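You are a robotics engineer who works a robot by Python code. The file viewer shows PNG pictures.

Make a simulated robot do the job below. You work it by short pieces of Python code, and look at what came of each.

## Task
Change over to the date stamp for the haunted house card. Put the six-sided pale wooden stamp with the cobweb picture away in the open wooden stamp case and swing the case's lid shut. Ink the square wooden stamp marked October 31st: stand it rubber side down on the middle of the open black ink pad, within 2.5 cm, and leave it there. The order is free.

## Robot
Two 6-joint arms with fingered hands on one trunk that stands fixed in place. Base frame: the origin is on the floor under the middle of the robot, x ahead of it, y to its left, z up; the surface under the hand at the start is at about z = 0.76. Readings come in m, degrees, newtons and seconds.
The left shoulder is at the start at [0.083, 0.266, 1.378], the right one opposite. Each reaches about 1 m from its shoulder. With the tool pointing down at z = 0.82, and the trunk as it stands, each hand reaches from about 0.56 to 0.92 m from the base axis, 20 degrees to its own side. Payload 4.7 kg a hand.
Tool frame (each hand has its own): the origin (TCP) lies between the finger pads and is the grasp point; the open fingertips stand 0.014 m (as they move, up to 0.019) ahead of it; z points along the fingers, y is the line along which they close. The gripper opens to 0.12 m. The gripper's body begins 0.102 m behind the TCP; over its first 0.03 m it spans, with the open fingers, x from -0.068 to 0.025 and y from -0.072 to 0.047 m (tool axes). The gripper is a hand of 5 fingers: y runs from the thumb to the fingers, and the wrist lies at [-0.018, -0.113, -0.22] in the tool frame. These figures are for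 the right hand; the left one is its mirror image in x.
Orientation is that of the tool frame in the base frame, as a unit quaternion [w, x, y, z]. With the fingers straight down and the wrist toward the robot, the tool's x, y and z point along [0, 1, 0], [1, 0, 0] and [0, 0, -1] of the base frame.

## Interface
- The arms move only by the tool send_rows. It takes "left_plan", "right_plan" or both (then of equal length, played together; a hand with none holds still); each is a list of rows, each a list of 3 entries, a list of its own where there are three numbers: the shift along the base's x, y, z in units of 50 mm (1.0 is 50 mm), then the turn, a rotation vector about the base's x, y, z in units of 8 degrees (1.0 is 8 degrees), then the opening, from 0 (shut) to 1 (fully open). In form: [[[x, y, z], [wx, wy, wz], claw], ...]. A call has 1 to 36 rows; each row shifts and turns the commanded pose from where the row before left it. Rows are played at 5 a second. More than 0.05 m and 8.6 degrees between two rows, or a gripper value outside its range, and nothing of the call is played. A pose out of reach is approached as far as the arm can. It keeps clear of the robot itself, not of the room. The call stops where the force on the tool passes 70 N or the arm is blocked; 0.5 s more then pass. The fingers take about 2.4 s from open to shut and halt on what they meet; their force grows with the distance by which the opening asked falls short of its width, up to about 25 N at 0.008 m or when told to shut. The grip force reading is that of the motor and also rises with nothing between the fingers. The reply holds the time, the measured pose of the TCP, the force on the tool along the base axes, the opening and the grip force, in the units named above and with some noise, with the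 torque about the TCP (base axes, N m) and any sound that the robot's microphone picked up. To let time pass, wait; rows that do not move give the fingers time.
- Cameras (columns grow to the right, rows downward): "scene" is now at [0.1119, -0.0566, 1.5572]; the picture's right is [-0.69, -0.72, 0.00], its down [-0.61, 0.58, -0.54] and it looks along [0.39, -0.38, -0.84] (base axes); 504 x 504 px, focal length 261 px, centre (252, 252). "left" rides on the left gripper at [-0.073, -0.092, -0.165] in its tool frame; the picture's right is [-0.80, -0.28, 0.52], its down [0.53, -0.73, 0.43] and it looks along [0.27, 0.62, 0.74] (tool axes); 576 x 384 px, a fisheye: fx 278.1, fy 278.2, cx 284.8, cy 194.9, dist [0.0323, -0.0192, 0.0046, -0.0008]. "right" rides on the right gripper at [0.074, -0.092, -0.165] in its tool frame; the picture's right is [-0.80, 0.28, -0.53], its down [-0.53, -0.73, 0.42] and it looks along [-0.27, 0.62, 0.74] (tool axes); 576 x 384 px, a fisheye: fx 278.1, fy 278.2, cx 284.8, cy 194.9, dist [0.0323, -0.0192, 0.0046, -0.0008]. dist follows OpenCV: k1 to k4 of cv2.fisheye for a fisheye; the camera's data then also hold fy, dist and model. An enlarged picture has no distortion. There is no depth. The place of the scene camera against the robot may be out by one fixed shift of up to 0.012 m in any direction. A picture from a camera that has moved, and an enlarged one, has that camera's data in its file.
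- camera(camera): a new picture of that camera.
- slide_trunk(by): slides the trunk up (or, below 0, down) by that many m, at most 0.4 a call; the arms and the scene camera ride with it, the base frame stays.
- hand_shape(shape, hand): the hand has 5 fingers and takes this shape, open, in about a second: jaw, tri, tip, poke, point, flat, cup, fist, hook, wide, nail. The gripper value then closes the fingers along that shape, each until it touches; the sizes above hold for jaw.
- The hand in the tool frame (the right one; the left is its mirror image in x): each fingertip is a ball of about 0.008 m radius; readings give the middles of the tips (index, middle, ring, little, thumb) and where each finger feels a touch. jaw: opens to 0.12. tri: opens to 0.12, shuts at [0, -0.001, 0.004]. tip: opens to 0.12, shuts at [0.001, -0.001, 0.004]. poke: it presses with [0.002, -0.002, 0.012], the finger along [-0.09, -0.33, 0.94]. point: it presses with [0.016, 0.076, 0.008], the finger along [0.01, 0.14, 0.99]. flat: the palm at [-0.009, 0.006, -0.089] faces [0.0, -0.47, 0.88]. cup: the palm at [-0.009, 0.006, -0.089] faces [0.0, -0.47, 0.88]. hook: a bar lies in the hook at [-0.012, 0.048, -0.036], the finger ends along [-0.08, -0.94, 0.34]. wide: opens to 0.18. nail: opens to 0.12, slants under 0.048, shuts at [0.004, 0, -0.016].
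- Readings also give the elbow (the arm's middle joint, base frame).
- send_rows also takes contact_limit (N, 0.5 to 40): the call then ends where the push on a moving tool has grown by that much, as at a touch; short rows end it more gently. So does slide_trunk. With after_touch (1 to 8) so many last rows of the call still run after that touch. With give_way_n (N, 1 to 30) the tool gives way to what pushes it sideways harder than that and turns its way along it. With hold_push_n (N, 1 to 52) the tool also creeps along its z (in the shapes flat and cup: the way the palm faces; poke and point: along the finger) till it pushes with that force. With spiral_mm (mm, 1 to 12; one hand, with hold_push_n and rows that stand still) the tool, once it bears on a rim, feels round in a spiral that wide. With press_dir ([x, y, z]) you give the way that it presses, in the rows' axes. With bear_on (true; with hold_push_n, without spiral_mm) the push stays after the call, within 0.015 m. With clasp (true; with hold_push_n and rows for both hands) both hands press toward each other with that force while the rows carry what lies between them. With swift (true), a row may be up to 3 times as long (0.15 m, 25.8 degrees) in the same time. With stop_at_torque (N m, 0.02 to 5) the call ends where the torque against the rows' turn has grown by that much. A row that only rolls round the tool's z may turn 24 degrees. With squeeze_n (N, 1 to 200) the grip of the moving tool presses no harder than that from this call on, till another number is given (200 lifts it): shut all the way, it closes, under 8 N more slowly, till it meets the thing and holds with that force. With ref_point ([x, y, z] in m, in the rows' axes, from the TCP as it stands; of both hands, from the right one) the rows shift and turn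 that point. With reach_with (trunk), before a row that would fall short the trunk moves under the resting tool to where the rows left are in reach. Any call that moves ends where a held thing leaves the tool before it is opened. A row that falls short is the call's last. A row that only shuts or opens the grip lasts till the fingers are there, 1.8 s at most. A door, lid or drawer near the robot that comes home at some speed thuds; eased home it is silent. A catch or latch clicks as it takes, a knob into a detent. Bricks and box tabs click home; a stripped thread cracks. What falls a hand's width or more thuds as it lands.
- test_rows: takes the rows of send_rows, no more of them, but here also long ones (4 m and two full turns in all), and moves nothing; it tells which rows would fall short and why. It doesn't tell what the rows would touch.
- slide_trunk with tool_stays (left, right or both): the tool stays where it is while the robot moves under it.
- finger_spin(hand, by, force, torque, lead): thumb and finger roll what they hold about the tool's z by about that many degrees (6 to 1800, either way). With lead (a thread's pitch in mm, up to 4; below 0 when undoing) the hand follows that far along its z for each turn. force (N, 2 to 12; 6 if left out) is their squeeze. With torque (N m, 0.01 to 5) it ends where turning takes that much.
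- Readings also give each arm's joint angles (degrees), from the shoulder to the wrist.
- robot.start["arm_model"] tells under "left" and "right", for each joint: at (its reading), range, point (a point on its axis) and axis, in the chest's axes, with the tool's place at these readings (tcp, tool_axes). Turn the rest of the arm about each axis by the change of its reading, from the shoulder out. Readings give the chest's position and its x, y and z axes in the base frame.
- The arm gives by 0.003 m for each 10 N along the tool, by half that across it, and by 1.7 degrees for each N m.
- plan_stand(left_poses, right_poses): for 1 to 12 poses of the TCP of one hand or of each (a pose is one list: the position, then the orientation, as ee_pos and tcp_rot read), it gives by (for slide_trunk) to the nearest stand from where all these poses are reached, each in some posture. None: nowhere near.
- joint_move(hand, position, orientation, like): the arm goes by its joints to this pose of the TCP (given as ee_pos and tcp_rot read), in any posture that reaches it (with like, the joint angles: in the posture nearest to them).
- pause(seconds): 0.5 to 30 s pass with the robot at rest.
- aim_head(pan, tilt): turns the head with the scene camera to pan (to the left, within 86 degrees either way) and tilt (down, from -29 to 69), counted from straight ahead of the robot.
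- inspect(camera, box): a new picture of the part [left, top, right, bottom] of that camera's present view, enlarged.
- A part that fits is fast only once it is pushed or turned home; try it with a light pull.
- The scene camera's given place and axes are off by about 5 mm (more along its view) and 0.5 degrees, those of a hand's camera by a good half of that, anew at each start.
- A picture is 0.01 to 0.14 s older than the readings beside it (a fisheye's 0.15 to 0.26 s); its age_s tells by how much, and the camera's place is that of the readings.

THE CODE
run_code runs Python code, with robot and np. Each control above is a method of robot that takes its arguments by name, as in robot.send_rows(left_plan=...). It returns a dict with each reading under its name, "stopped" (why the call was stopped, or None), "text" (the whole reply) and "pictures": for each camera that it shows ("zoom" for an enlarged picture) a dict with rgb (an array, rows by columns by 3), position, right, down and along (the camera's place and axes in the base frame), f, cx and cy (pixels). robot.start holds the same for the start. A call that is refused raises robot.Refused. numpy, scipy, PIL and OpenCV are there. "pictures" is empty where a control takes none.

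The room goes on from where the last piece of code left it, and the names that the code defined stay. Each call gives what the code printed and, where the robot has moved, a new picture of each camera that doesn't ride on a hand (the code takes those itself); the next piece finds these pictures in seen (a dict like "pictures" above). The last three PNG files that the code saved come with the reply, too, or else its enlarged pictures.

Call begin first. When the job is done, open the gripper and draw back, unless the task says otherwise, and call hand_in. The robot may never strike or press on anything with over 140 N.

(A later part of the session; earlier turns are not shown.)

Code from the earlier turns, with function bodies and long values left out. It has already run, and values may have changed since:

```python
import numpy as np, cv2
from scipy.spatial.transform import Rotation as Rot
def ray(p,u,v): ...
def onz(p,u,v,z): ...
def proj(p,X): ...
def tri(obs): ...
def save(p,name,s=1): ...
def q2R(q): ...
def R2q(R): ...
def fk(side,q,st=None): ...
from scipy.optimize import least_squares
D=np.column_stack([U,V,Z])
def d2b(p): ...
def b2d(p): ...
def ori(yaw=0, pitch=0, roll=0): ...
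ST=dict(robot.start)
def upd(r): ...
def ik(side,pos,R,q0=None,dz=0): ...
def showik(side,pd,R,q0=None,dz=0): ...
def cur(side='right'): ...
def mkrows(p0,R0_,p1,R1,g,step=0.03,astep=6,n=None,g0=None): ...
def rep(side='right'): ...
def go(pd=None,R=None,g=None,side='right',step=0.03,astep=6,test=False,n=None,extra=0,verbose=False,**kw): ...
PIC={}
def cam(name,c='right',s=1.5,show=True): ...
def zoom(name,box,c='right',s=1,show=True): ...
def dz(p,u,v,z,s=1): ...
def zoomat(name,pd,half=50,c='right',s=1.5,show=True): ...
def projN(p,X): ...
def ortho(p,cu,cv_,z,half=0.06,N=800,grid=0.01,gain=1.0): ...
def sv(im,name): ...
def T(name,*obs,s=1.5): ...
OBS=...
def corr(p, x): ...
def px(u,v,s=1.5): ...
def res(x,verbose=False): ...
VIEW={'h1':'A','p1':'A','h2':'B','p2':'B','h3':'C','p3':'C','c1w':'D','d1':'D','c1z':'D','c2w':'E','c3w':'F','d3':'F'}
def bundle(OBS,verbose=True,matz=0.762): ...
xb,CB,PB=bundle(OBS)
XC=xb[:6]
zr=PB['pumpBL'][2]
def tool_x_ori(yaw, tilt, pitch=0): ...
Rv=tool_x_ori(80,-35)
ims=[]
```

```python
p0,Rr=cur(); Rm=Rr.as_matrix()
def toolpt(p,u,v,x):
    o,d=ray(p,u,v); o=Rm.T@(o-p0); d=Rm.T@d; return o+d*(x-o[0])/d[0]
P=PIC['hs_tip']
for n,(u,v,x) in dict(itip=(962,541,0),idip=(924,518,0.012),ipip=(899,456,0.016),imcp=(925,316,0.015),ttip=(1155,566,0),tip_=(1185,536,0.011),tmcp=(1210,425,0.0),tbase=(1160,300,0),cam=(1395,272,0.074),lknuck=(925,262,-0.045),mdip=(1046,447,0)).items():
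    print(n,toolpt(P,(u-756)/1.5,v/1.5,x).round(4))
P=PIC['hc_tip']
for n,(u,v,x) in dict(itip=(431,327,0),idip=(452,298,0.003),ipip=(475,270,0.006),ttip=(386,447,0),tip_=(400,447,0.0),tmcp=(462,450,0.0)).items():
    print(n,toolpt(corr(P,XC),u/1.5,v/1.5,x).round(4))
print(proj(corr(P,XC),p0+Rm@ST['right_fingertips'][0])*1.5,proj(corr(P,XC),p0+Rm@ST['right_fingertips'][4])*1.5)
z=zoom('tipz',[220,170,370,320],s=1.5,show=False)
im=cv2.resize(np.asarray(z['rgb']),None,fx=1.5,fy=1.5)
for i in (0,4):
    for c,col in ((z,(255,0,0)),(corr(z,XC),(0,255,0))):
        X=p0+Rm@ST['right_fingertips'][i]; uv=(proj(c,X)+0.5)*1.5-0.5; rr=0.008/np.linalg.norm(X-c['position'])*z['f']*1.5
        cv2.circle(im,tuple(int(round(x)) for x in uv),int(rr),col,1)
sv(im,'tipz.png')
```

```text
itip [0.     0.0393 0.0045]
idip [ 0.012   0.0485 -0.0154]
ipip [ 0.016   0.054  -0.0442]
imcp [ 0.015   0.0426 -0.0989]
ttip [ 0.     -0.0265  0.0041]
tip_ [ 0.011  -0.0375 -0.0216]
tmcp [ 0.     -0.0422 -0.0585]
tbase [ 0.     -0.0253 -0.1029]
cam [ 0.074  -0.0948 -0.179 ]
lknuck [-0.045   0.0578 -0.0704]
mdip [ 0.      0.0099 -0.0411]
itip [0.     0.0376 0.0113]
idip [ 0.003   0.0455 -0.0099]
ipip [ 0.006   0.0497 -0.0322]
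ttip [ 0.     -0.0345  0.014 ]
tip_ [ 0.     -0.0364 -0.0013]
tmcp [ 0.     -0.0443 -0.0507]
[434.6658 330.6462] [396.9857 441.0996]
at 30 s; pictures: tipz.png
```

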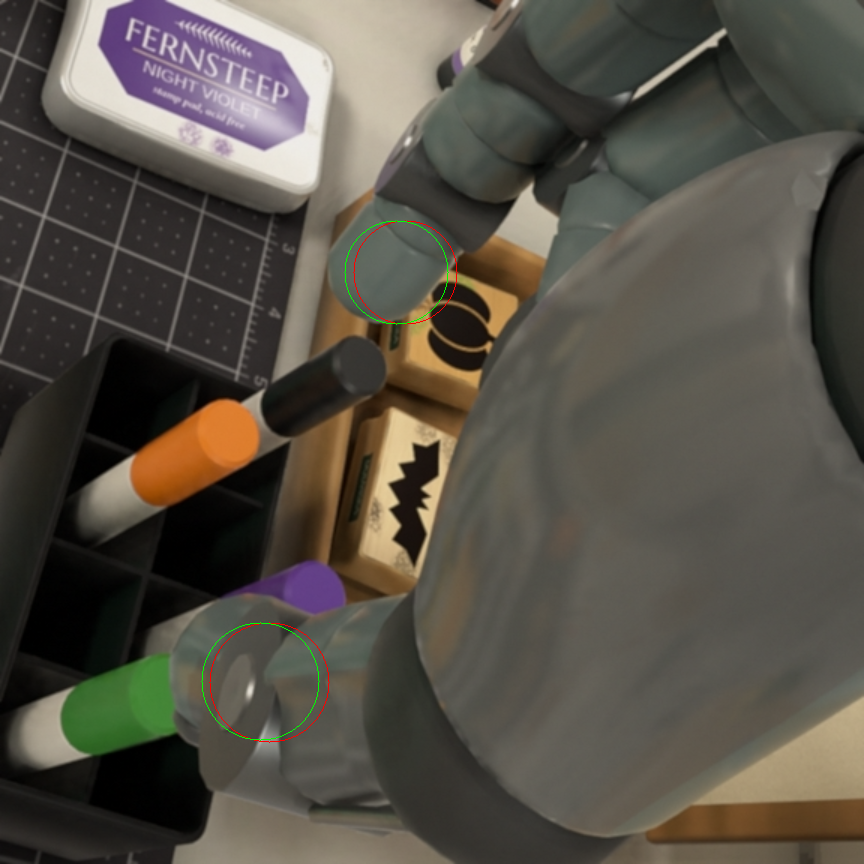

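```python
PIC['hc_tipc']=corr(PIC['hc_tip'],XC)
sv(np.hstack([ortho(CB['d1'],-0.135,0.668,0.7862,0.045,750,0.005),ortho(CB['d3'],-0.135,0.668,0.7862,0.045,750,0.005)]),'o1.png')
sv(np.hstack([ortho(PIC['hc_tipc'],-0.1,0.72,0.82,0.1,750,0.01,2.0),ortho(corr(PIC['c1'],XC),-0.1,0.72,0.82,0.1,750,0.01,2.0)]),'o2.png')
def handmodel(gap):
    h=gap/2+0.0085; k=h-0.0325
    caps={'i1':((0,h,0.005),(0.003,0.042+k*.8,-0.015),0.009),'i2':((0.003,0.042+k*.8,-0.015),(0.006,0.0475+k*.5,-0.044),0.0105),'i3':((0.006,0.0475+k*.5,-0.044),(0.008,0.036,-0.097),0.013),
    't1':((0,-h,0.004),(0,-0.044-k*.8,-0.021),0.0095),'t2':((0,-0.044-k*.8,-0.021),(0,-0.049-k*.5,-0.058),0.013),'t3':((0,-0.049-k*.5,-0.058),(0,-0.032,-0.10),0.022),
    'm1':((-0.013,0.036,-0.099),(-0.012,0.038,-0.048),0.012),'m2':((-0.012,0.038,-0.048),(-0.011,0.003,-0.041),0.011),
    'r1':((-0.033,0.034,-0.102),(-0.032,0.038,-0.055),0.012),'r2':((-0.032,0.038,-0.055),(-0.03,0.0,-0.05),0.011),
    'l1':((-0.055,0.032,-0.108),(-0.054,0.034,-0.065),0.013),'l2':((-0.054,0.034,-0.065),(-0.046,0.0,-0.058),0.011),
    'p1':((0.003,0.025,-0.11),(0.0,-0.05,-0.15),0.027),'p2':((-0.045,0.022,-0.112),(-0.04,-0.05,-0.15),0.027),
    'w':((-0.018,-0.07,-0.165),(-0.018,-0.113,-0.22),0.048),'cam':((0.074,-0.1,-0.175),(0.0,-0.08,-0.18),0.025)}
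    return caps
def box(c,h,yaw=0,pitch=0): return ('b',np.array(c,float),np.array(h,float),(Rot.from_euler('z',yaw,degrees=True)*Rot.from_euler('x',pitch,degrees=True)).as_matrix())
def bb(u0,u1,v0,v1,z0,z1): return box([(u0+u1)/2,(v0+v1)/2,(z0+z1)/2],[(u1-u0)/2,(v1-v0)/2,(z1-z0)/2])
def sdf(o,X):
    q=np.abs((X-o[1])@o[3])-o[2]
    return np.linalg.norm(np.maximum(q,0),axis=-1)+np.minimum(q.max(-1),0)
HV,HZ=0.9287,0.7955
def lidbox(th,r0=0.002,r1=0.123,u0=-0.24,u1=-0.059,t0=0,t1=0.007):
    a=np.radians(th); e=np.array([0,-np.cos(a),np.sin(a)]); n=np.array([0,np.sin(a),np.cos(a)])
    c=np.array([(u0+u1)/2,HV,HZ])+e*(r0+r1)/2+n*(t0+t1)/2
    return ('b',c,np.array([(u1-u0)/2,(r1-r0)/2,(t1-t0)/2]),np.column_stack([[1,0,0],-e,n]))
ENV={'desk':bb(-1,1,0.27,1.05,0.7,0.762),'wall':bb(-1,1,1.025,1.1,0.7,2),'shelf':bb(-0.5,0.46,0.88,1.05,1.17,1.2),
'wB':bb(-0.24,-0.059,0.9215,0.927,0.76,0.7945),'wF':bb(-0.24,-0.059,0.805,0.811,0.76,0.7945),'wL':bb(-0.24,-0.234,0.805,0.927,0.76,0.7945),'wR':bb(-0.065,-0.059,0.805,0.927,0.76,0.7945),
'pump':box([-0.2003,0.8465,0.778],[0.0195,0.0215,0.014],2),'bat':box([-0.139,0.8345,0.778],[0.025,0.013,0.013],-5),'boo':box([-0.1095,0.891,0.778],[0.0255,0.0195,0.013],1),
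'lid':lidbox(101.7),'tab':lidbox(101.7,0.12,0.139,-0.162,-0.134,0,0.004),
'pen1':bb(-0.126,-0.11,0.747,0.764,0.76,0.895),'pen2':bb(-0.098,-0.082,0.719,0.736,0.76,0.895),'pen3':bb(-0.071,-0.055,0.747,0.764,0.76,0.895),'pen4':bb(-0.044,-0.026,0.719,0.736,0.76,0.895),
'holder':bb(-0.135,-0.018,0.708,0.773,0.76,0.83),'drawers':bb(-0.031,0.4,0.885,1.0,0.76,0.86),'spray':bb(-0.295,-0.259,0.977,1.013,0.76,0.895),'glue':bb(-0.332,-0.31,0.836,0.858,0.76,0.843),
'purple':bb(-0.295,-0.225,0.69,0.79,0.76,0.785),'knobL':bb(-0.29,-0.25,0.62,0.665,0.76,0.835),'knobR':bb(0.275,0.315,0.605,0.645,0.76,0.835),
'house':box([0.2052,0.566,0.771],[0.0225,0.0255,0.0105],-30),'houseR':box([0.204,0.566,0.775],[0.018,0.021,0.011],-30),'tri':bb(0.24,0.265,0.56,0.6,0.76,0.766)}
def clear(pd,R,gap,env=None,top=4,skip=(),arm=True,dz=0,q0=None):
    env=env or ENV; M=D.T@R.as_matrix(); out=[]
    segs={n:(np.array(pd)+M@a,np.array(pd)+M@b,r) for n,(a,b,r) in handmodel(gap).items()}
    info=''
    if arm:
        q,e=ik('right',d2b(pd),R,q0,dz); Pj,_,_=fk('right',q,ST); Pj=Pj+[0,0,dz]
        segs['fore']=(b2d(Pj[3]),b2d(Pj[5]),0.055); info='q %s err %.3f elb %s'%(q.round(0),e,b2d(Pj[3]).round(2))
    for k,o in env.items():
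        if k in skip: continue
        best=min(((sdf(o,np.linspace(a,b,25)).min()-r,n) for n,(a,b,r) in segs.items()))
        out.append((round(best[0]*1000,1),k,best[1]))
    out.sort(); return [(float(a),b,c) for a,b,c in out[:top]],info
for yaw,tilt in [(60,-25),(64,-25),(64,-30),(68,-30)]:
    print(yaw,tilt,clear([-0.181,0.8945,0.787],tool_x_ori(yaw,tilt),0.051,top=7))
for yaw,tilt in [(-7,-25),(-7,-30),(-7,0),(-67,0),(-67,-25)]:
    print(yaw,tilt,clear([0.2393,0.5315,0.783],tool_x_ori(yaw,tilt),0.054))
```

```text
60 -25 ([(-0.8, 'wB', 'i1'), (0.5, 'lid', 'l1'), (1.6, 'wL', 'i2'), (4.8, 'boo', 't1'), (8.9, 'bat', 't2'), (11.5, 'desk', 'i1'), (20.8, 'pen1', 'cam')], 'q [ 29.  23.   0.  55.  14. -42. -25.] err 0.000 elb [0.07 0.51 1.05]')
64 -25 ([(0.8, 'wL', 'i2'), (1.2, 'wB', 'i1'), (1.8, 'lid', 'l1'), (3.3, 'boo', 't1'), (10.9, 'bat', 't2'), (11.5, 'desk', 'i1'), (12.6, 'pen1', 'cam')], 'q [ 29.  24.   0.  55.  19. -42. -32.] err 0.000 elb [0.08 0.52 1.05]')
64 -30 ([(-0.0, 'wL', 'i2'), (0.8, 'wB', 'i1'), (3.5, 'boo', 't1'), (8.5, 'lid', 'l1'), (9.2, 'bat', 't2'), (11.7, 'desk', 'i1'), (11.8, 'pen1', 'cam')], 'q [ 28.  22.   0.  57.  11. -40. -29.] err 0.000 elb [0.08 0.5  1.04]')
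68 -30 ([(-0.5, 'wL', 'i2'), (2.1, 'boo', 't1'), (2.9, 'wB', 'i1'), (3.2, 'pen1', 'cam'), (10.2, 'lid', 'l1'), (11.4, 'bat', 't2'), (11.7, 'desk', 'i1')], 'q [ 27.  23.   0.  57.  17. -39. -36.] err 0.000 elb [0.08 0.51 1.04]')
-7 -25 ([(-1.3, 'house', 'i1'), (0.5, 'houseR', 'i2'), (3.5, 'tri', 'i1'), (7.5, 'desk', 'i1')], 'q [-30.  21.   0. 121. -23. -86.  47.] err 0.000 elb [0.38 0.2  1.02]')
-7 -30 ([(-1.7, 'house', 'i1'), (-0.7, 'houseR', 'i2'), (3.7, 'tri', 'i1'), (7.7, 'desk', 'i1')], 'q [-28.  19.   0. 120. -28. -88.  42.] err 0.000 elb [0.36 0.19 1.  ]')
-7 0 ([(-0.1, 'house', 'i1'), (3.0, 'tri', 'i1'), (4.3, 'houseR', 'i1'), (7.0, 'desk', 'i1')], 'q [-40.  34.   0. 122.  -5. -61.  70.] err 0.000 elb [0.47 0.2  1.1 ]')
-67 0 ([(6.4, 'house', 't1'), (7.0, 'desk', 'i1'), (11.2, 'tri', 'i1'), (11.8, 'houseR', 't1')], 'q [ -25.   27.    0.  119.   -9. -108.  111.] err 0.000 elb [0.38 0.25 1.02]')
-67 -25 ([(7.5, 'desk', 'i1'), (7.7, 'house', 't1'), (12.4, 'houseR', 't1'), (13.2, 'tri', 'i1')], 'q [ -19.   33.    0.  110.    6. -115.  100.] err 0.183 elb [0.38 0.32 1.03]')
at 30 s; pictures: o1.png, o2.png
```

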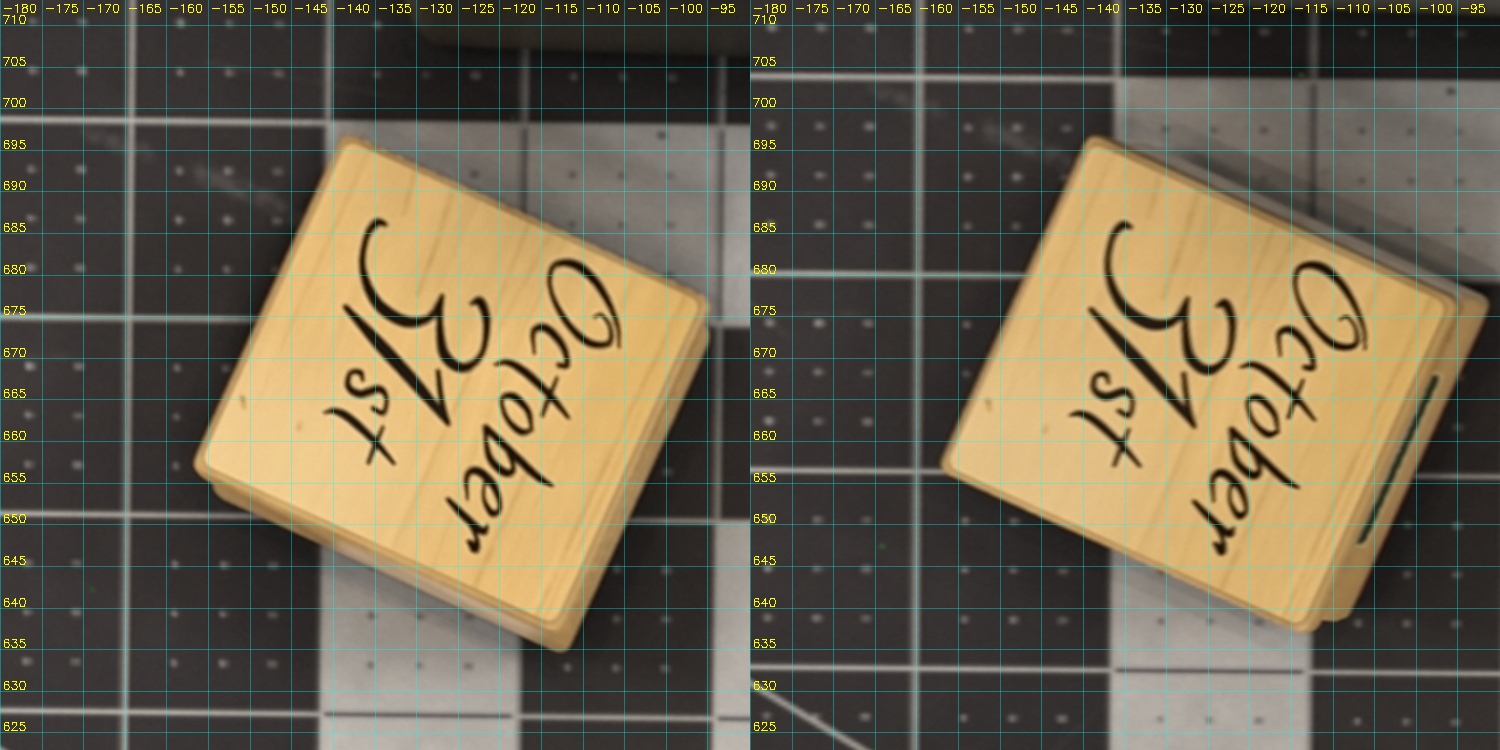

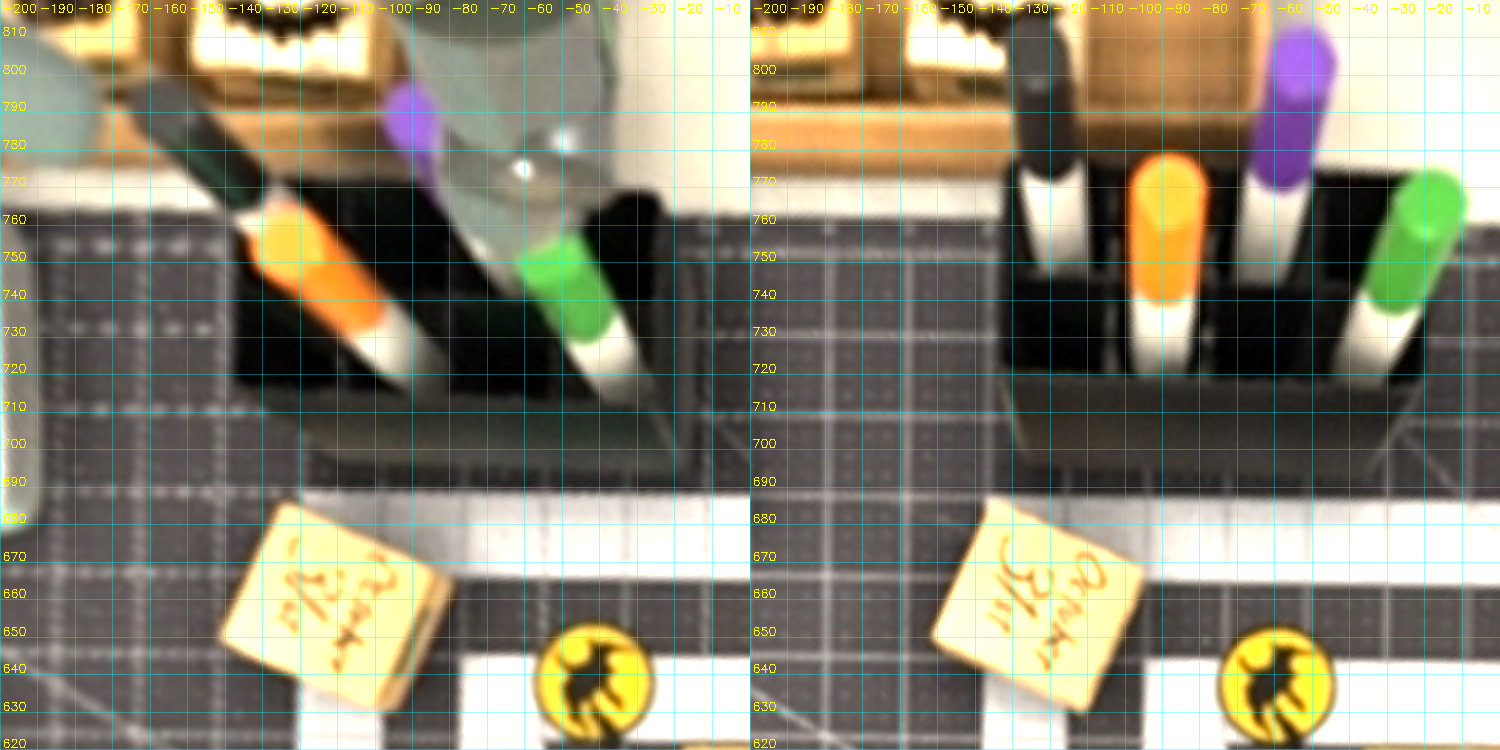

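```python
ENV['holder']=bb(-0.135,-0.018,0.712,0.772,0.76,0.832)
for yaw,tilt in [(113,-28),(113,-20),(53,-28)]:
    for z in (0.783,0.84,0.9):
        print(yaw,tilt,z,clear([0.2393,0.5315,z],tool_x_ori(yaw,tilt),0.058))
for yaw in (66,):
    for tilt in (-20,-30,-40):
        print('date',yaw,tilt,clear([-0.1305,0.667,0.781],tool_x_ori(yaw,tilt),0.062))
        print('pad',clear([0.126,0.623,0.797],tool_x_ori(85,tilt),0.062))
```

```text
113 -28 0.783 ([(6.9, 'house', 'i1'), (7.6, 'desk', 'i1'), (10.3, 'tri', 't1'), (11.5, 'houseR', 'i1')], 'q [ -44.   52.    0.  102.  109.  -32. -126.] err 0.000 elb [0.53 0.28 1.19]')
113 -28 0.84 ([(44.6, 'houseR', 'i1'), (47.4, 'house', 'i1'), (47.7, 'knobR', 't1'), (62.5, 'tri', 't1')], 'q [ -50.   61.    0.  110.  114.  -25. -124.] err 0.000 elb [0.55 0.31 1.25]')
113 -28 0.9 ([(74.4, 'knobR', 't1'), (102.5, 'houseR', 'i1'), (106.2, 'house', 'i1'), (121.8, 'tri', 't1')], 'q [ -58.   74.    0.  118.  137.  -15. -138.] err 0.000 elb [0.55 0.36 1.34]')
113 -20 0.783 ([(7.3, 'desk', 'i1'), (7.3, 'house', 'i1'), (10.6, 'tri', 't1'), (12.0, 'houseR', 'i1')], 'q [ -41.   54.    0.  102.  103.  -38. -114.] err 0.000 elb [0.52 0.31 1.19]')
113 -20 0.84 ([(44.6, 'houseR', 'i1'), (47.2, 'house', 'i1'), (48.1, 'knobR', 't1'), (62.3, 'tri', 't1')], 'q [ -47.   63.    0.  110.  108.  -31. -110.] err 0.000 elb [0.54 0.34 1.26]')
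113 -20 0.9 ([(74.6, 'knobR', 't1'), (102.3, 'houseR', 'i1'), (106.0, 'house', 'i1'), (121.6, 'tri', 't1')], 'q [ -55.   77.    0.  117.  126.  -20. -119.] err 0.000 elb [0.55 0.39 1.35]')
53 -28 0.783 ([(-16.1, 'houseR', 'i1'), (-11.9, 'house', 'i1'), (7.6, 'desk', 'i1'), (23.1, 'tri', 'i1')], 'q [-45.  33.   0. 119.  -4. -34.   6.] err 0.000 elb [0.49 0.18 1.12]')
53 -28 0.84 ([(40.6, 'houseR', 'i1'), (45.1, 'house', 'i1'), (64.6, 'desk', 'i1'), (66.6, 'tri', 'i1')], 'q [-48.  41.   0. 128.  -4. -40.  14.] err 0.000 elb [0.52 0.2  1.16]')
53 -28 0.9 ([(92.0, 'knobR', 'i1'), (100.6, 'houseR', 'i1'), (105.1, 'house', 'i1'), (123.9, 'tri', 'i1')], 'q [-52.  51.   0. 137.  -6. -47.  25.] err 0.000 elb [0.55 0.25 1.22]')
date 66 -20 ([(5.3, 'desk', 'i1'), (16.9, 'holder', 'l2'), (27.3, 'pen2', 'l2'), (33.7, 'pen1', 'l1')], 'q [  2.  14.   0. 100.  10. -60. -25.] err 0.000 elb [0.18 0.34 0.96]')
pad ([(21.3, 'desk', 'i1'), (30.2, 'houseR', 't2'), (30.7, 'house', 't1'), (70.4, 'tri', 't2')], 'q [-27.  46.   0. 109.  55. -37. -49.] err 0.000 elb [0.46 0.34 1.1 ]')
date 66 -30 ([(5.7, 'desk', 'i1'), (27.6, 'holder', 'l2'), (38.6, 'purple', 'i2'), (39.6, 'pen2', 'l2')], 'q [ -0.   9.   0. 101.  -3. -56. -28.] err 0.000 elb [0.17 0.3  0.95]')
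pad ([(21.7, 'desk', 'i1'), (27.9, 'houseR', 't2'), (29.1, 'house', 't2'), (69.3, 'tri', 't2')], 'q [-29.  41.   0. 111.  41. -32. -47.] err 0.000 elb [0.46 0.3  1.09]')
date 66 -40 ([(6.2, 'desk', 'i1'), (30.9, 'holder', 'i1'), (37.9, 'purple', 'i2'), (46.1, 'knobL', 'i3')], 'q [ -2.   4.   0. 100. -16. -49. -29.] err 0.000 elb [0.15 0.27 0.95]')
pad ([(22.2, 'desk', 'i1'), (25.5, 'houseR', 't2'), (26.6, 'house', 't2'), (68.1, 'tri', 't2')], 'q [-31.  36.   0. 112.  28. -26. -47.] err 0.000 elb [0.45 0.26 1.07]')
at 30 s; pictures: none, as the robot has not moved
```

```python
from scipy.spatial.transform import Slerp
def pinch2tcp(pd,R,off=(0,0,0.0045)): return np.array(pd,float)-D.T@R.as_matrix()@np.array(off)
def pinchnow(off=(0,0,0.0045)):
    p,R=cur(); return b2d(p+R.as_matrix()@np.array(off))
def checkpath(wps,gap,n=4,env=None,skip=()):
    p0,Ra=cur(); p0=b2d(p0); q=np.array(ST['right_joint angles'])
    for pd,R in wps:
        sl=Slerp([0,1],Rot.concatenate([Ra,R]))
        for t in np.linspace(0,1,n+1)[1:]:
            p=p0+(np.array(pd)-p0)*t; Rt=sl(t)
            c,info=clear(p,Rt,gap,env,top=2,q0=q,skip=skip); q,_=ik('right',d2b(p),Rt,q)
            print(p.round(3),c,info)
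        p0,Ra=np.array(pd),R
Rh=tool_x_ori(113,-28)
HEX=np.array([0.2393,0.5315,0.7787])
wps=[([0.06,0.6,0.93],tool_x_ori(92,-22)),(pinch2tcp(HEX+[0,0,0.055],Rh),Rh)]
checkpath(wps,0.06)
p0,Ra=cur(); rows=[]
for pd,R in wps:
    rows+=mkrows(p0,Ra,d2b(pd),R,0.5); p0,Ra=d2b(pd),R
print(robot.test_rows(right_plan=rows)['text'])
```

```text
[-0.021  0.673  0.983] [(84.5, 'pen4', 'i1'), (86.1, 'pen2', 'i1')] q [ -1.  57.   0. 117.  66. -66. -18.] err 0.000 elb [0.38 0.51 1.14]
[0.006 0.649 0.965] [(84.4, 'pen4', 'i1'), (96.8, 'pen2', 'i1')] q [ -8.  58.   0. 122.  61. -60. -21.] err 0.000 elb [0.41 0.48 1.15]
[0.033 0.624 0.948] [(97.2, 'pen4', 'i1'), (120.3, 'pen2', 'i1')] q [-16.  58.   0. 127.  55. -54. -24.] err 0.000 elb [0.45 0.44 1.15]
[0.06 0.6  0.93] [(122.2, 'pen4', 'i1'), (141.7, 'holder', 'i1')] q [-24.  57.   0. 130.  48. -48. -28.] err 0.000 elb [0.47 0.4  1.16]
[0.105 0.582 0.907] [(116.4, 'houseR', 't1'), (119.4, 'house', 't1')] q [-33.  60.   0. 127.  55. -36. -41.] err 0.000 elb [0.51 0.38 1.2 ]
[0.15  0.565 0.884] [(84.5, 'houseR', 't1'), (89.0, 'house', 't1')] q [-40.  62.   0. 122.  68. -27. -62.] err 0.000 elb [0.53 0.35 1.23]
[0.195 0.547 0.861] [(56.6, 'knobR', 't1'), (62.0, 'houseR', 't1')] q [-46.  62.   0. 117.  91. -23. -93.] err 0.000 elb [0.54 0.33 1.24]
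[0.24  0.53  0.838] [(43.5, 'houseR', 'i1'), (45.8, 'house', 'i1')] q [ -50.   60.    0.  110.  114.  -26. -124.] err 0.000 elb [0.55 0.31 1.25]
every row is in reach
right fingertips at the last pose, as now bent (base frame): [[0.226, -0.512, 0.834], [0.195, -0.538, 0.893], [0.204, -0.546, 0.911], [0.212, -0.551, 0.924], [0.201, -0.572, 0.835]]
at 30 s; pictures: scene
```

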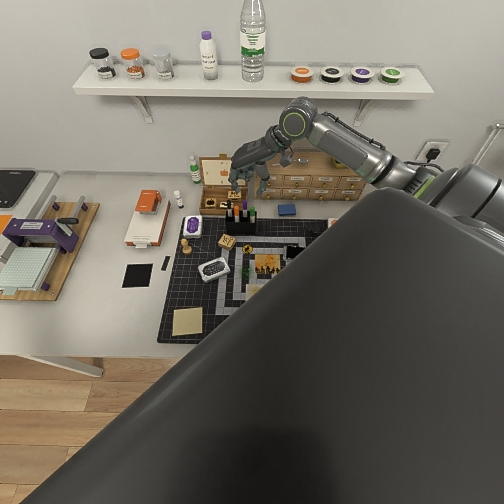

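```python
r=go(*wps[0],g=0.5)
r=go(*wps[1],g=0.5,step=0.015,astep=3,extra=2)
def camc(name,show=True):
    p=cam(name,show=show); PIC[name]=corr(p,XC); return PIC[name]
def zoomc(name,pd,half=50,show=True):
    p=zoomat(name,pd,half,show=show); PIC[name]=corr(p,XC); PIC[name+'_full']=corr(PIC[name+'_full'],XC); return PIC[name]
def tips():
    p,R=cur(); return np.array([b2d(p+R.as_matrix()@t) for t in ST['right_fingertips']])
def drawtips(im,cu,cv_,half,col=(255,0,0),which=(0,4)):
    N=im.shape[0]
    for i in which:
        t=tips()[i]; cv2.circle(im,(int((t[0]-cu+half)/(2*half)*N),int((cv_+half-t[1])/(2*half)*N)),int(0.008/(2*half)*N),col,1)
    return im
p=zoomc('h4',[0.2393,0.5315,0.79],half=65); save(PIC['h4_full'],'h4f.png',1.5)
sv(drawtips(ortho(p,0.235,0.54,0.7862,0.05,800,0.005),0.235,0.54,0.05),'o1.png'); print(tips())
```

```text
right pos(d) [0.0594 0.5989 0.9284] y [-0.999 -0.033 -0.002] z [-0.01   0.379 -0.925] F(d) [-0.6  0.6  0. ] T [ 0.01 -0.    0.03] gap 0.0568 grip 0.0 stop None q [-24.  57.   0. 131.  47. -49. -28.] elb [0.48 0.4  1.15]
right pos(d) [0.2393 0.5292 0.8399] y [-0.92  -0.392  0.001] z [-0.183  0.429 -0.885] F(d) [ 0.7 -0.4 -0.4] T [-0.01  0.01  0.  ] gap 0.0568 grip 0.1 stop None q [ -50.   61.    0.  111.  114.  -25. -123.] elb [0.55 0.31 1.25]
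[[0.2038 0.5171 0.8356]
 [0.2496 0.5155 0.8944]
 [0.2478 0.5287 0.9119]
 [0.2471 0.5374 0.9248]
 [0.2747 0.5463 0.8355]]
at 36 s; pictures: scene, h4.png, h4f.png, o1.png
```

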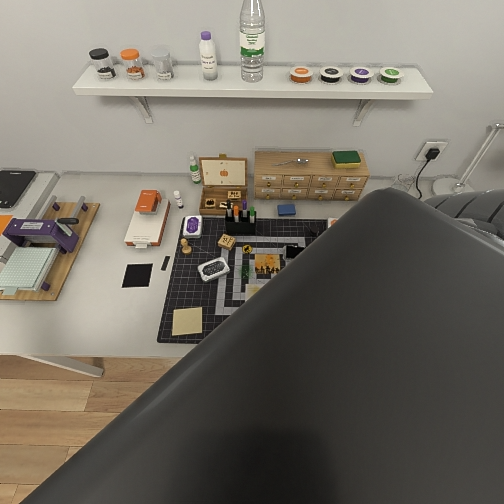

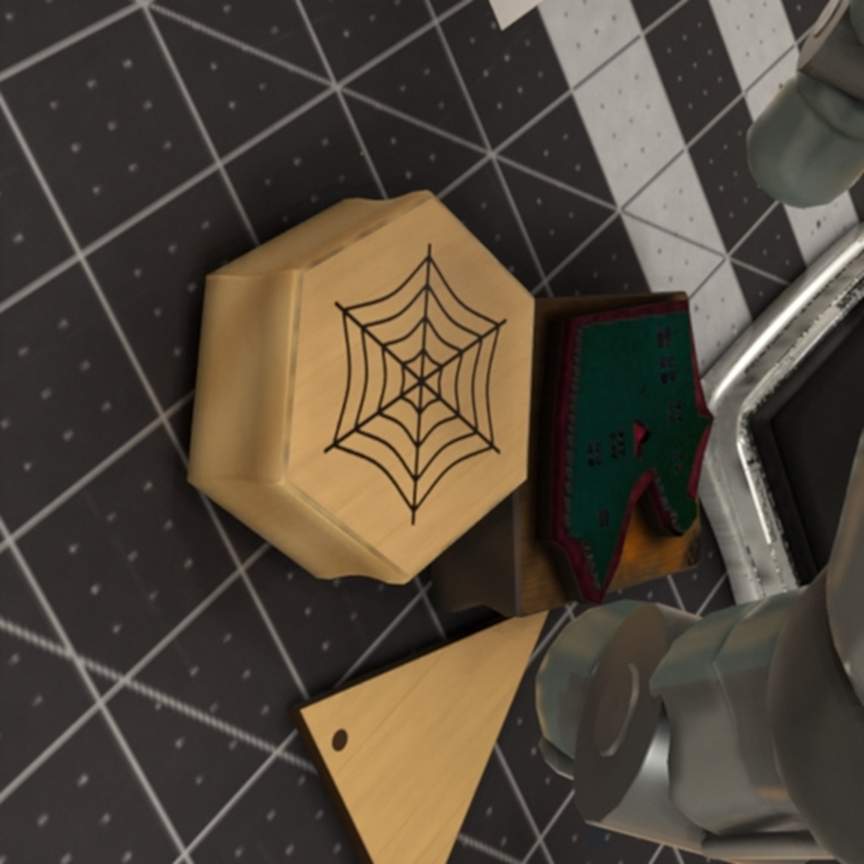

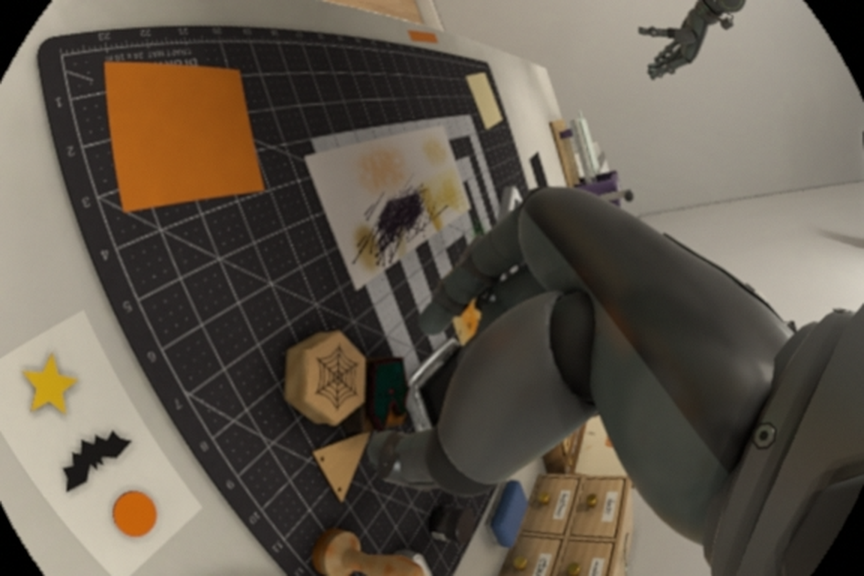

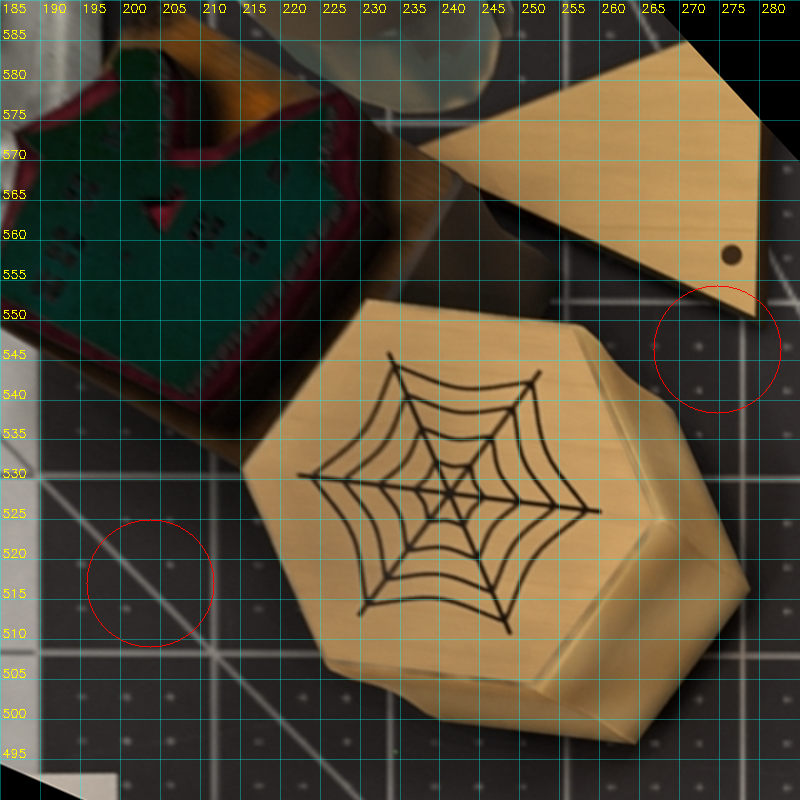

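```python
for k in ['webc','sp1','sp2','mat1','mat2','mat4','mat3','trihole','housept']:
    print(k,((proj(PIC['h4'],d2b(PB[k]))+0.5)*1.5-0.5).round(0))
```

```text
webc [438. 393.]
sp1 [344. 462.]
sp2 [522. 332.]
mat1 [353. 100.]
mat2 [504. 166.]
mat4 [629. 222.]
mat3 [731. 270.]
trihole [357. 746.]
housept [611. 611.]
at 36 s; pictures: none, as the robot has not moved
```

```python
def uncorr(p,x):
    C2=np.column_stack([p['right'],p['down'],p['along']]); C=C2@Rot.from_rotvec(-x[3:6]).as_matrix()
    q=dict(p); q['position']=np.array(p['position'])-C@x[:3]; q['right'],q['down'],q['along']=C.T; return q
PIC['h4r']=uncorr(PIC['h4'],XC); VIEW['h4r']='G'
for k,uv in dict(webc=(422,382),sp1=(324,452),sp2=(506,320),mat1=(337,88),mat2=(492,154),mat4=(621,210),mat3=(728,258),trihole=(339,740)).items(): OBS[k].append(('h4r',*uv))
OBS.pop('booFR',None)
xb,CB,PB=bundle(OBS); XC2=xb[:6]
```

```text
[ 1.9115 -0.011  -0.3736] [-0.2281  0.0091 -0.1258]
[[ 0.25  0.1  -0.06 -0.    0.01 -0.24]
 [-0.12 -0.57 -0.3   0.07 -0.03  0.28]
 [ 0.58  0.21  0.15 -0.    0.05 -0.02]
 [-0.54 -0.32  1.    0.1  -0.   -0.  ]
 [-0.09  0.04 -0.18 -0.14 -0.21 -0.09]
 [ 0.2   0.23 -1.32 -0.03  0.17  0.04]
 [-0.03  0.19  0.42 -0.06 -0.02  0.03]]
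webc [0.2403 0.5305 0.7854] 0.4
sp1 [0.2594 0.5281 0.7854] 0.3
sp2 [0.2214 0.5328 0.7856] 0.5
mat1 [0.2114 0.4958 0.7609] 0.5
mat2 [0.1863 0.5211 0.7611] 0.8
mat3 [0.1363 0.5721 0.7616] 1.0
mat4 [0.1612 0.5466 0.7615] 0.5
trihole [0.2629 0.5757 0.7644] 0.8
housept [0.2262 0.5811 0.7848] 0.8
red [0.0781 0.6887 0.7616] 0.6
spot [0.1013 0.5848 0.7613] 0.6
padFL [0.0861 0.6016 0.7772] 1.0
padFR [0.1622 0.5945 0.7766] 1.0
padBR [0.1669 0.6437 0.7753] 2.5
padBL [0.0905 0.6482 0.7781] 1.7
paperTL [-0.2288  0.9529  0.9063] 0.9
paperBL [-0.2288  0.9317  0.8054] 0.9
paperBR [-0.0662  0.9298  0.805 ] 0.6
lidTL [-0.2374  0.9577  0.9149] 0.6
tabL [-0.1601  0.9592  0.9302] 0.6
caseFL [-0.2393  0.8061  0.7929] 0.5
caseBL [-0.2371  0.9264  0.7943] 0.9
caseBR [-0.058   0.9236  0.7949] 0.5
caseFR [-0.0572  0.806   0.7863] 2.3
floorBL [-0.2331  0.9231  0.769 ] 0.6
h1a [-0.2162  0.9286  0.7948] 1.3
h2b [-0.079   0.9285  0.7945] 0.8
pumpBL [-0.2192  0.8667  0.792 ] 0.8
pumpBR [-0.1815  0.8675  0.7933] 0.5
booBL [-0.1341  0.9104  0.7898] 0.5
booFL [-0.1335  0.8715  0.7903] 1.5
batBL [-0.1605  0.849   0.7899] 2.4
blackpen [-0.1166  0.7555  0.8939] 2.0
orangepen [-0.0891  0.7273  0.893 ] 0.2
purplepen [-0.062   0.7548  0.8916] 1.3
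glue [-0.3205  0.8468  0.8419] 1.4
spray [-0.2761  0.9952  0.8925] 2.3
drawerFL [-0.0288  0.8943  0.7653] 1.5
at 36 s; pictures: none, as the robot has not moved
```

```python
XC=XC2
HEX=np.array([0.2403,0.5305,0.778])
r=go(pinch2tcp(HEX+[0,0,0.025],Rh),Rh,step=0.01,astep=3,extra=1)
r=go(pinch2tcp(HEX,Rh),Rh,step=0.004,contact_limit=4,extra=1)
print(tips()[[0,4]],pinchnow())
p=zoomc('h5',HEX,half=65)
```

```text
right pos(d) [0.2414 0.529  0.8059] y [-0.921 -0.389 -0.001] z [-0.18   0.428 -0.885] F(d) [ 0.1  0.4 -0.4] T [0.01 0.01 0.  ] gap 0.0568 grip 0.1 stop None q [ -47.   55.    0.  106.  110.  -29. -124.] elb [0.54 0.29 1.22]
right pos(d) [0.241  0.5291 0.784 ] y [-0.921 -0.39   0.004] z [-0.188  0.434 -0.881] F(d) [-0.1 -0.2  0.2] T [ 0.01 -0.01 -0.01] gap 0.0568 grip 0.0 stop None q [ -45.   52.    0.  103.  110.  -32. -128.] elb [0.53 0.28 1.19]
[[0.2054 0.5171 0.7799]
 [0.2763 0.5461 0.7795]] [0.2401 0.5311 0.78  ]
at 39 s; pictures: scene, h5.png
```

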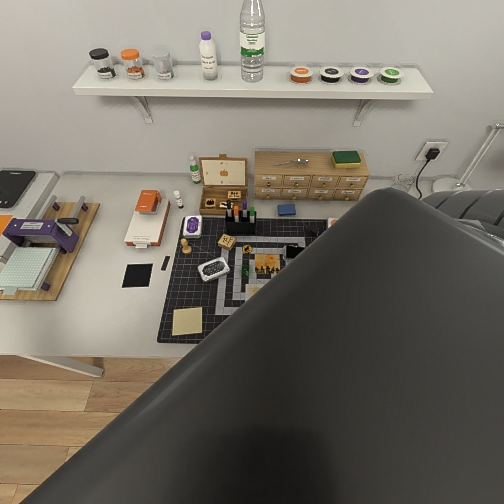

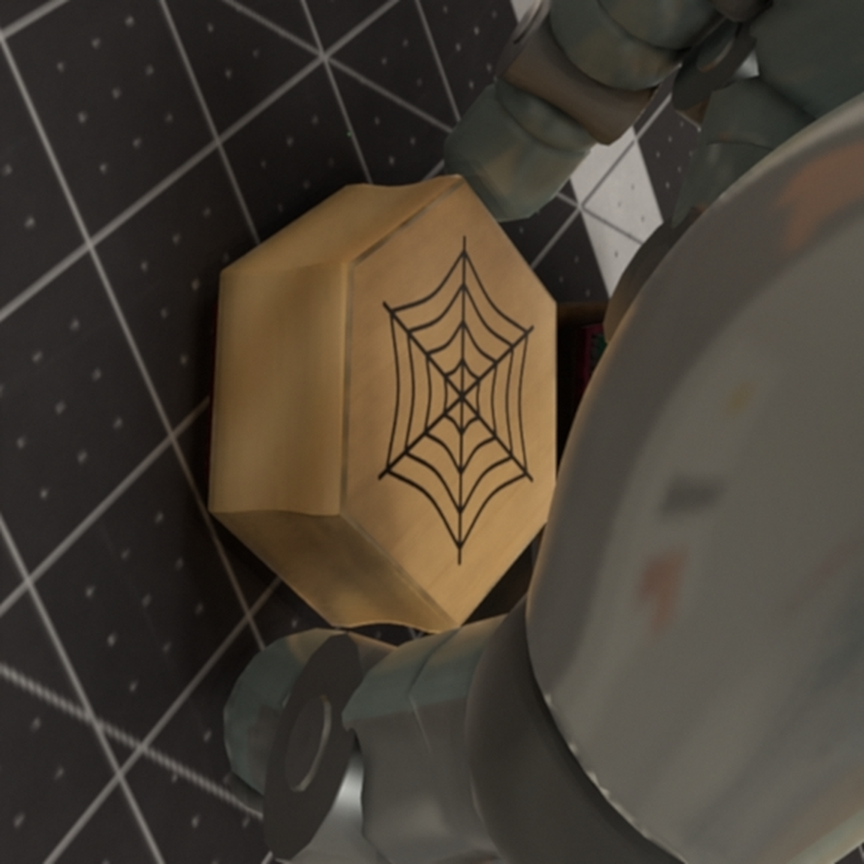

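```python
r=go(pinch2tcp(HEX,Rh),Rh,step=0.002,contact_limit=4,extra=1)
print(pinchnow())
r=go(g=0.0,extra=3,squeeze_n=8,verbose=True)
print(tips()[[0,4]],pinchnow())
p=zoomc('h6',HEX,half=65)
```

```text
right pos(d) [0.2417 0.5279 0.7821] y [-0.92  -0.391 -0.003] z [-0.182  0.434 -0.883] F(d) [0.6 1.1 0.3] T [-0.01  0.01  0.01] gap 0.0568 grip 0.0 stop None q [ -45.   51.    0.  103.  108.  -32. -126.] elb [0.53 0.28 1.19]
[0.2409 0.5299 0.7781]
clock: 41.6
left_ee_pos: [0.7288, 0.2632, 1.0441]
left_tcp_rot: [-0.001, 0.707, 0.707, 0.0]
left_contact_force: [-0.3, 0.4, 0.8]
left_mean force: [0.05, -0.08, -0.1]
left_ft_torque: [0.01, -0.02, -0.03]
left_finger_gap: 0.1199
left_grip_force: 0.2
left_shape: jaw
left_fingertips: [[-0.0073, 0.0679, 0.0039], [0.0128, 0.0684, 0.0048], [0.0332, 0.0692, -0.0005], [0.051, 0.0665, -0.022], [-0.0002, -0.0698, 0.0034]]
left_joint angles: [36.5, 15.0, 0.0, 99.4, 11.6, -97.6, 12.0]
left_elbow: [0.3634, 0.346, 1.0649]
right_ee_pos: [0.2091, -0.5418, 0.782]
right_tcp_rot: [0.238, 0.179, 0.954, -0.046]
right_contact_force: [-0.6, 0.4, 0.0]
right_mean force: [-0.11, 0.19, 0.0]
right_ft_torque: [-0.01, 0.01, 0.03]
right_finger_gap: 0.0425
right_grip_force: 8.1
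right_shape: tip
right_fingertips: [[-0.0008, 0.0297, 0.0051], [-0.0097, -0.0031, -0.0692], [-0.0301, -0.0071, -0.0768], [-0.0447, -0.0068, -0.0829], [-0.0005, -0.0297, 0.0029]]
right_touch: [[-0.0001, 0.0231, 0.0046], -, -, -, [-0.0003, -0.023, 0.0024]]
right_joint angles: [-44.6, 51.4, 0.0, 102.9, 108.0, -31.8, -126.3]
right_elbow: [-0.1689, -0.5747, 1.1901]
right joints allow a turn about the tool's z of: [50.0, -110.0]
trunk travel left (down, up): [-0.85, 0.09]
chest position: [0.0032, -0.0029, 1.3729]
chest axes: [[1.0, 0.0, -0.0021], [0.0, 1.0, 0.0013], [0.0021, -0.0013, 1.0]]
head pan, tilt: [-43.7, 57.0]
right pos(d) [0.2417 0.5281 0.782 ] y [-0.92  -0.391 -0.003] z [-0.182  0.434 -0.883] F(d) [ 0.1 -0.7  0. ] T [-0.   -0.01  0.03] gap 0.0425 grip 8.1 stop None q [ -45.   51.    0.  103.  108.  -32. -126.] elb [0.53 0.28 1.19]
[[0.2132 0.5193 0.7778]
 [0.2684 0.5413 0.7798]] [0.2409 0.53   0.778 ]
at 42 s; pictures: scene, h6.png
```

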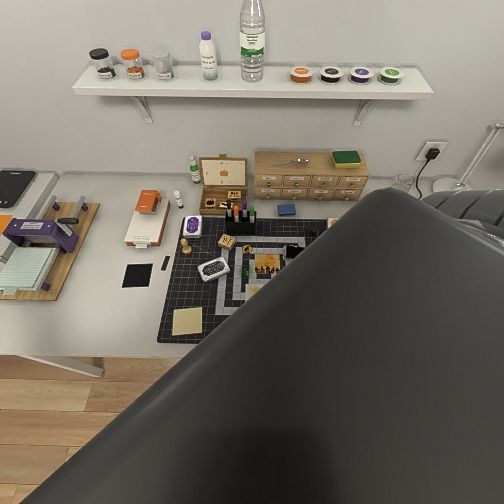

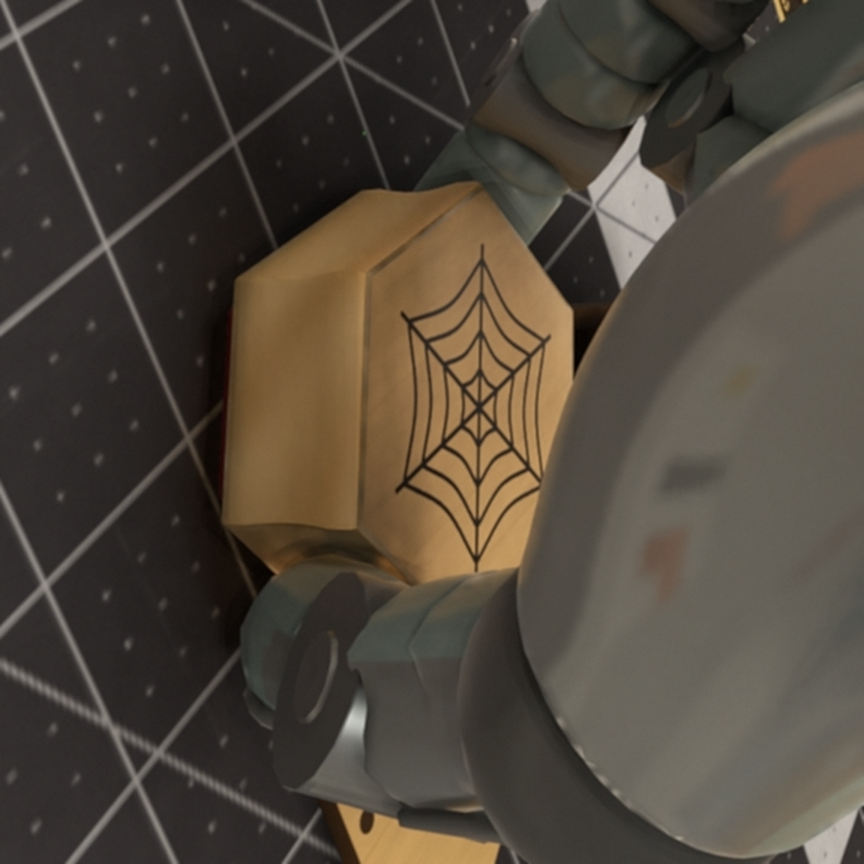

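```python
GRASP=(b2d(cur()[0]),cur()[1])
p0=b2d(cur()[0])
r=go(p0+[0.002,-0.0015,0.012],Rh,step=0.004)
r=go(p0+[0.002,-0.002,0.055],Rh,step=0.01,extra=2)
print(ST.get('right_touch'))
HB=[200,170,350,320]
zoom('h7',HB,s=1.5); PIC['h7']=corr(PIC['h7'],XC)
```

```text
right pos(d) [0.2443 0.5275 0.7933] y [-0.92  -0.391 -0.003] z [-0.182  0.434 -0.883] F(d) [-0.6 -0.4 -0.3] T [-0.01  0.01 -0.02] gap 0.0425 grip 7.9 stop None q [ -46.   53.    0.  104.  109.  -31. -126.] elb [0.54 0.28 1.2 ]
right pos(d) [0.2422 0.5246 0.8371] y [-0.921 -0.39   0.004] z [-0.186  0.431 -0.883] F(d) [ 0.2  0.4 -0.2] T [-0.01  0.01  0.01] gap 0.0425 grip 8.5 stop None q [ -51.   60.    0.  111.  115.  -25. -125.] elb [0.55 0.31 1.25]
[[-0.0003, 0.0232, 0.005], None, None, None, [0.0001, -0.0227, 0.0032]]
at 44 s; pictures: scene, h7.png
```

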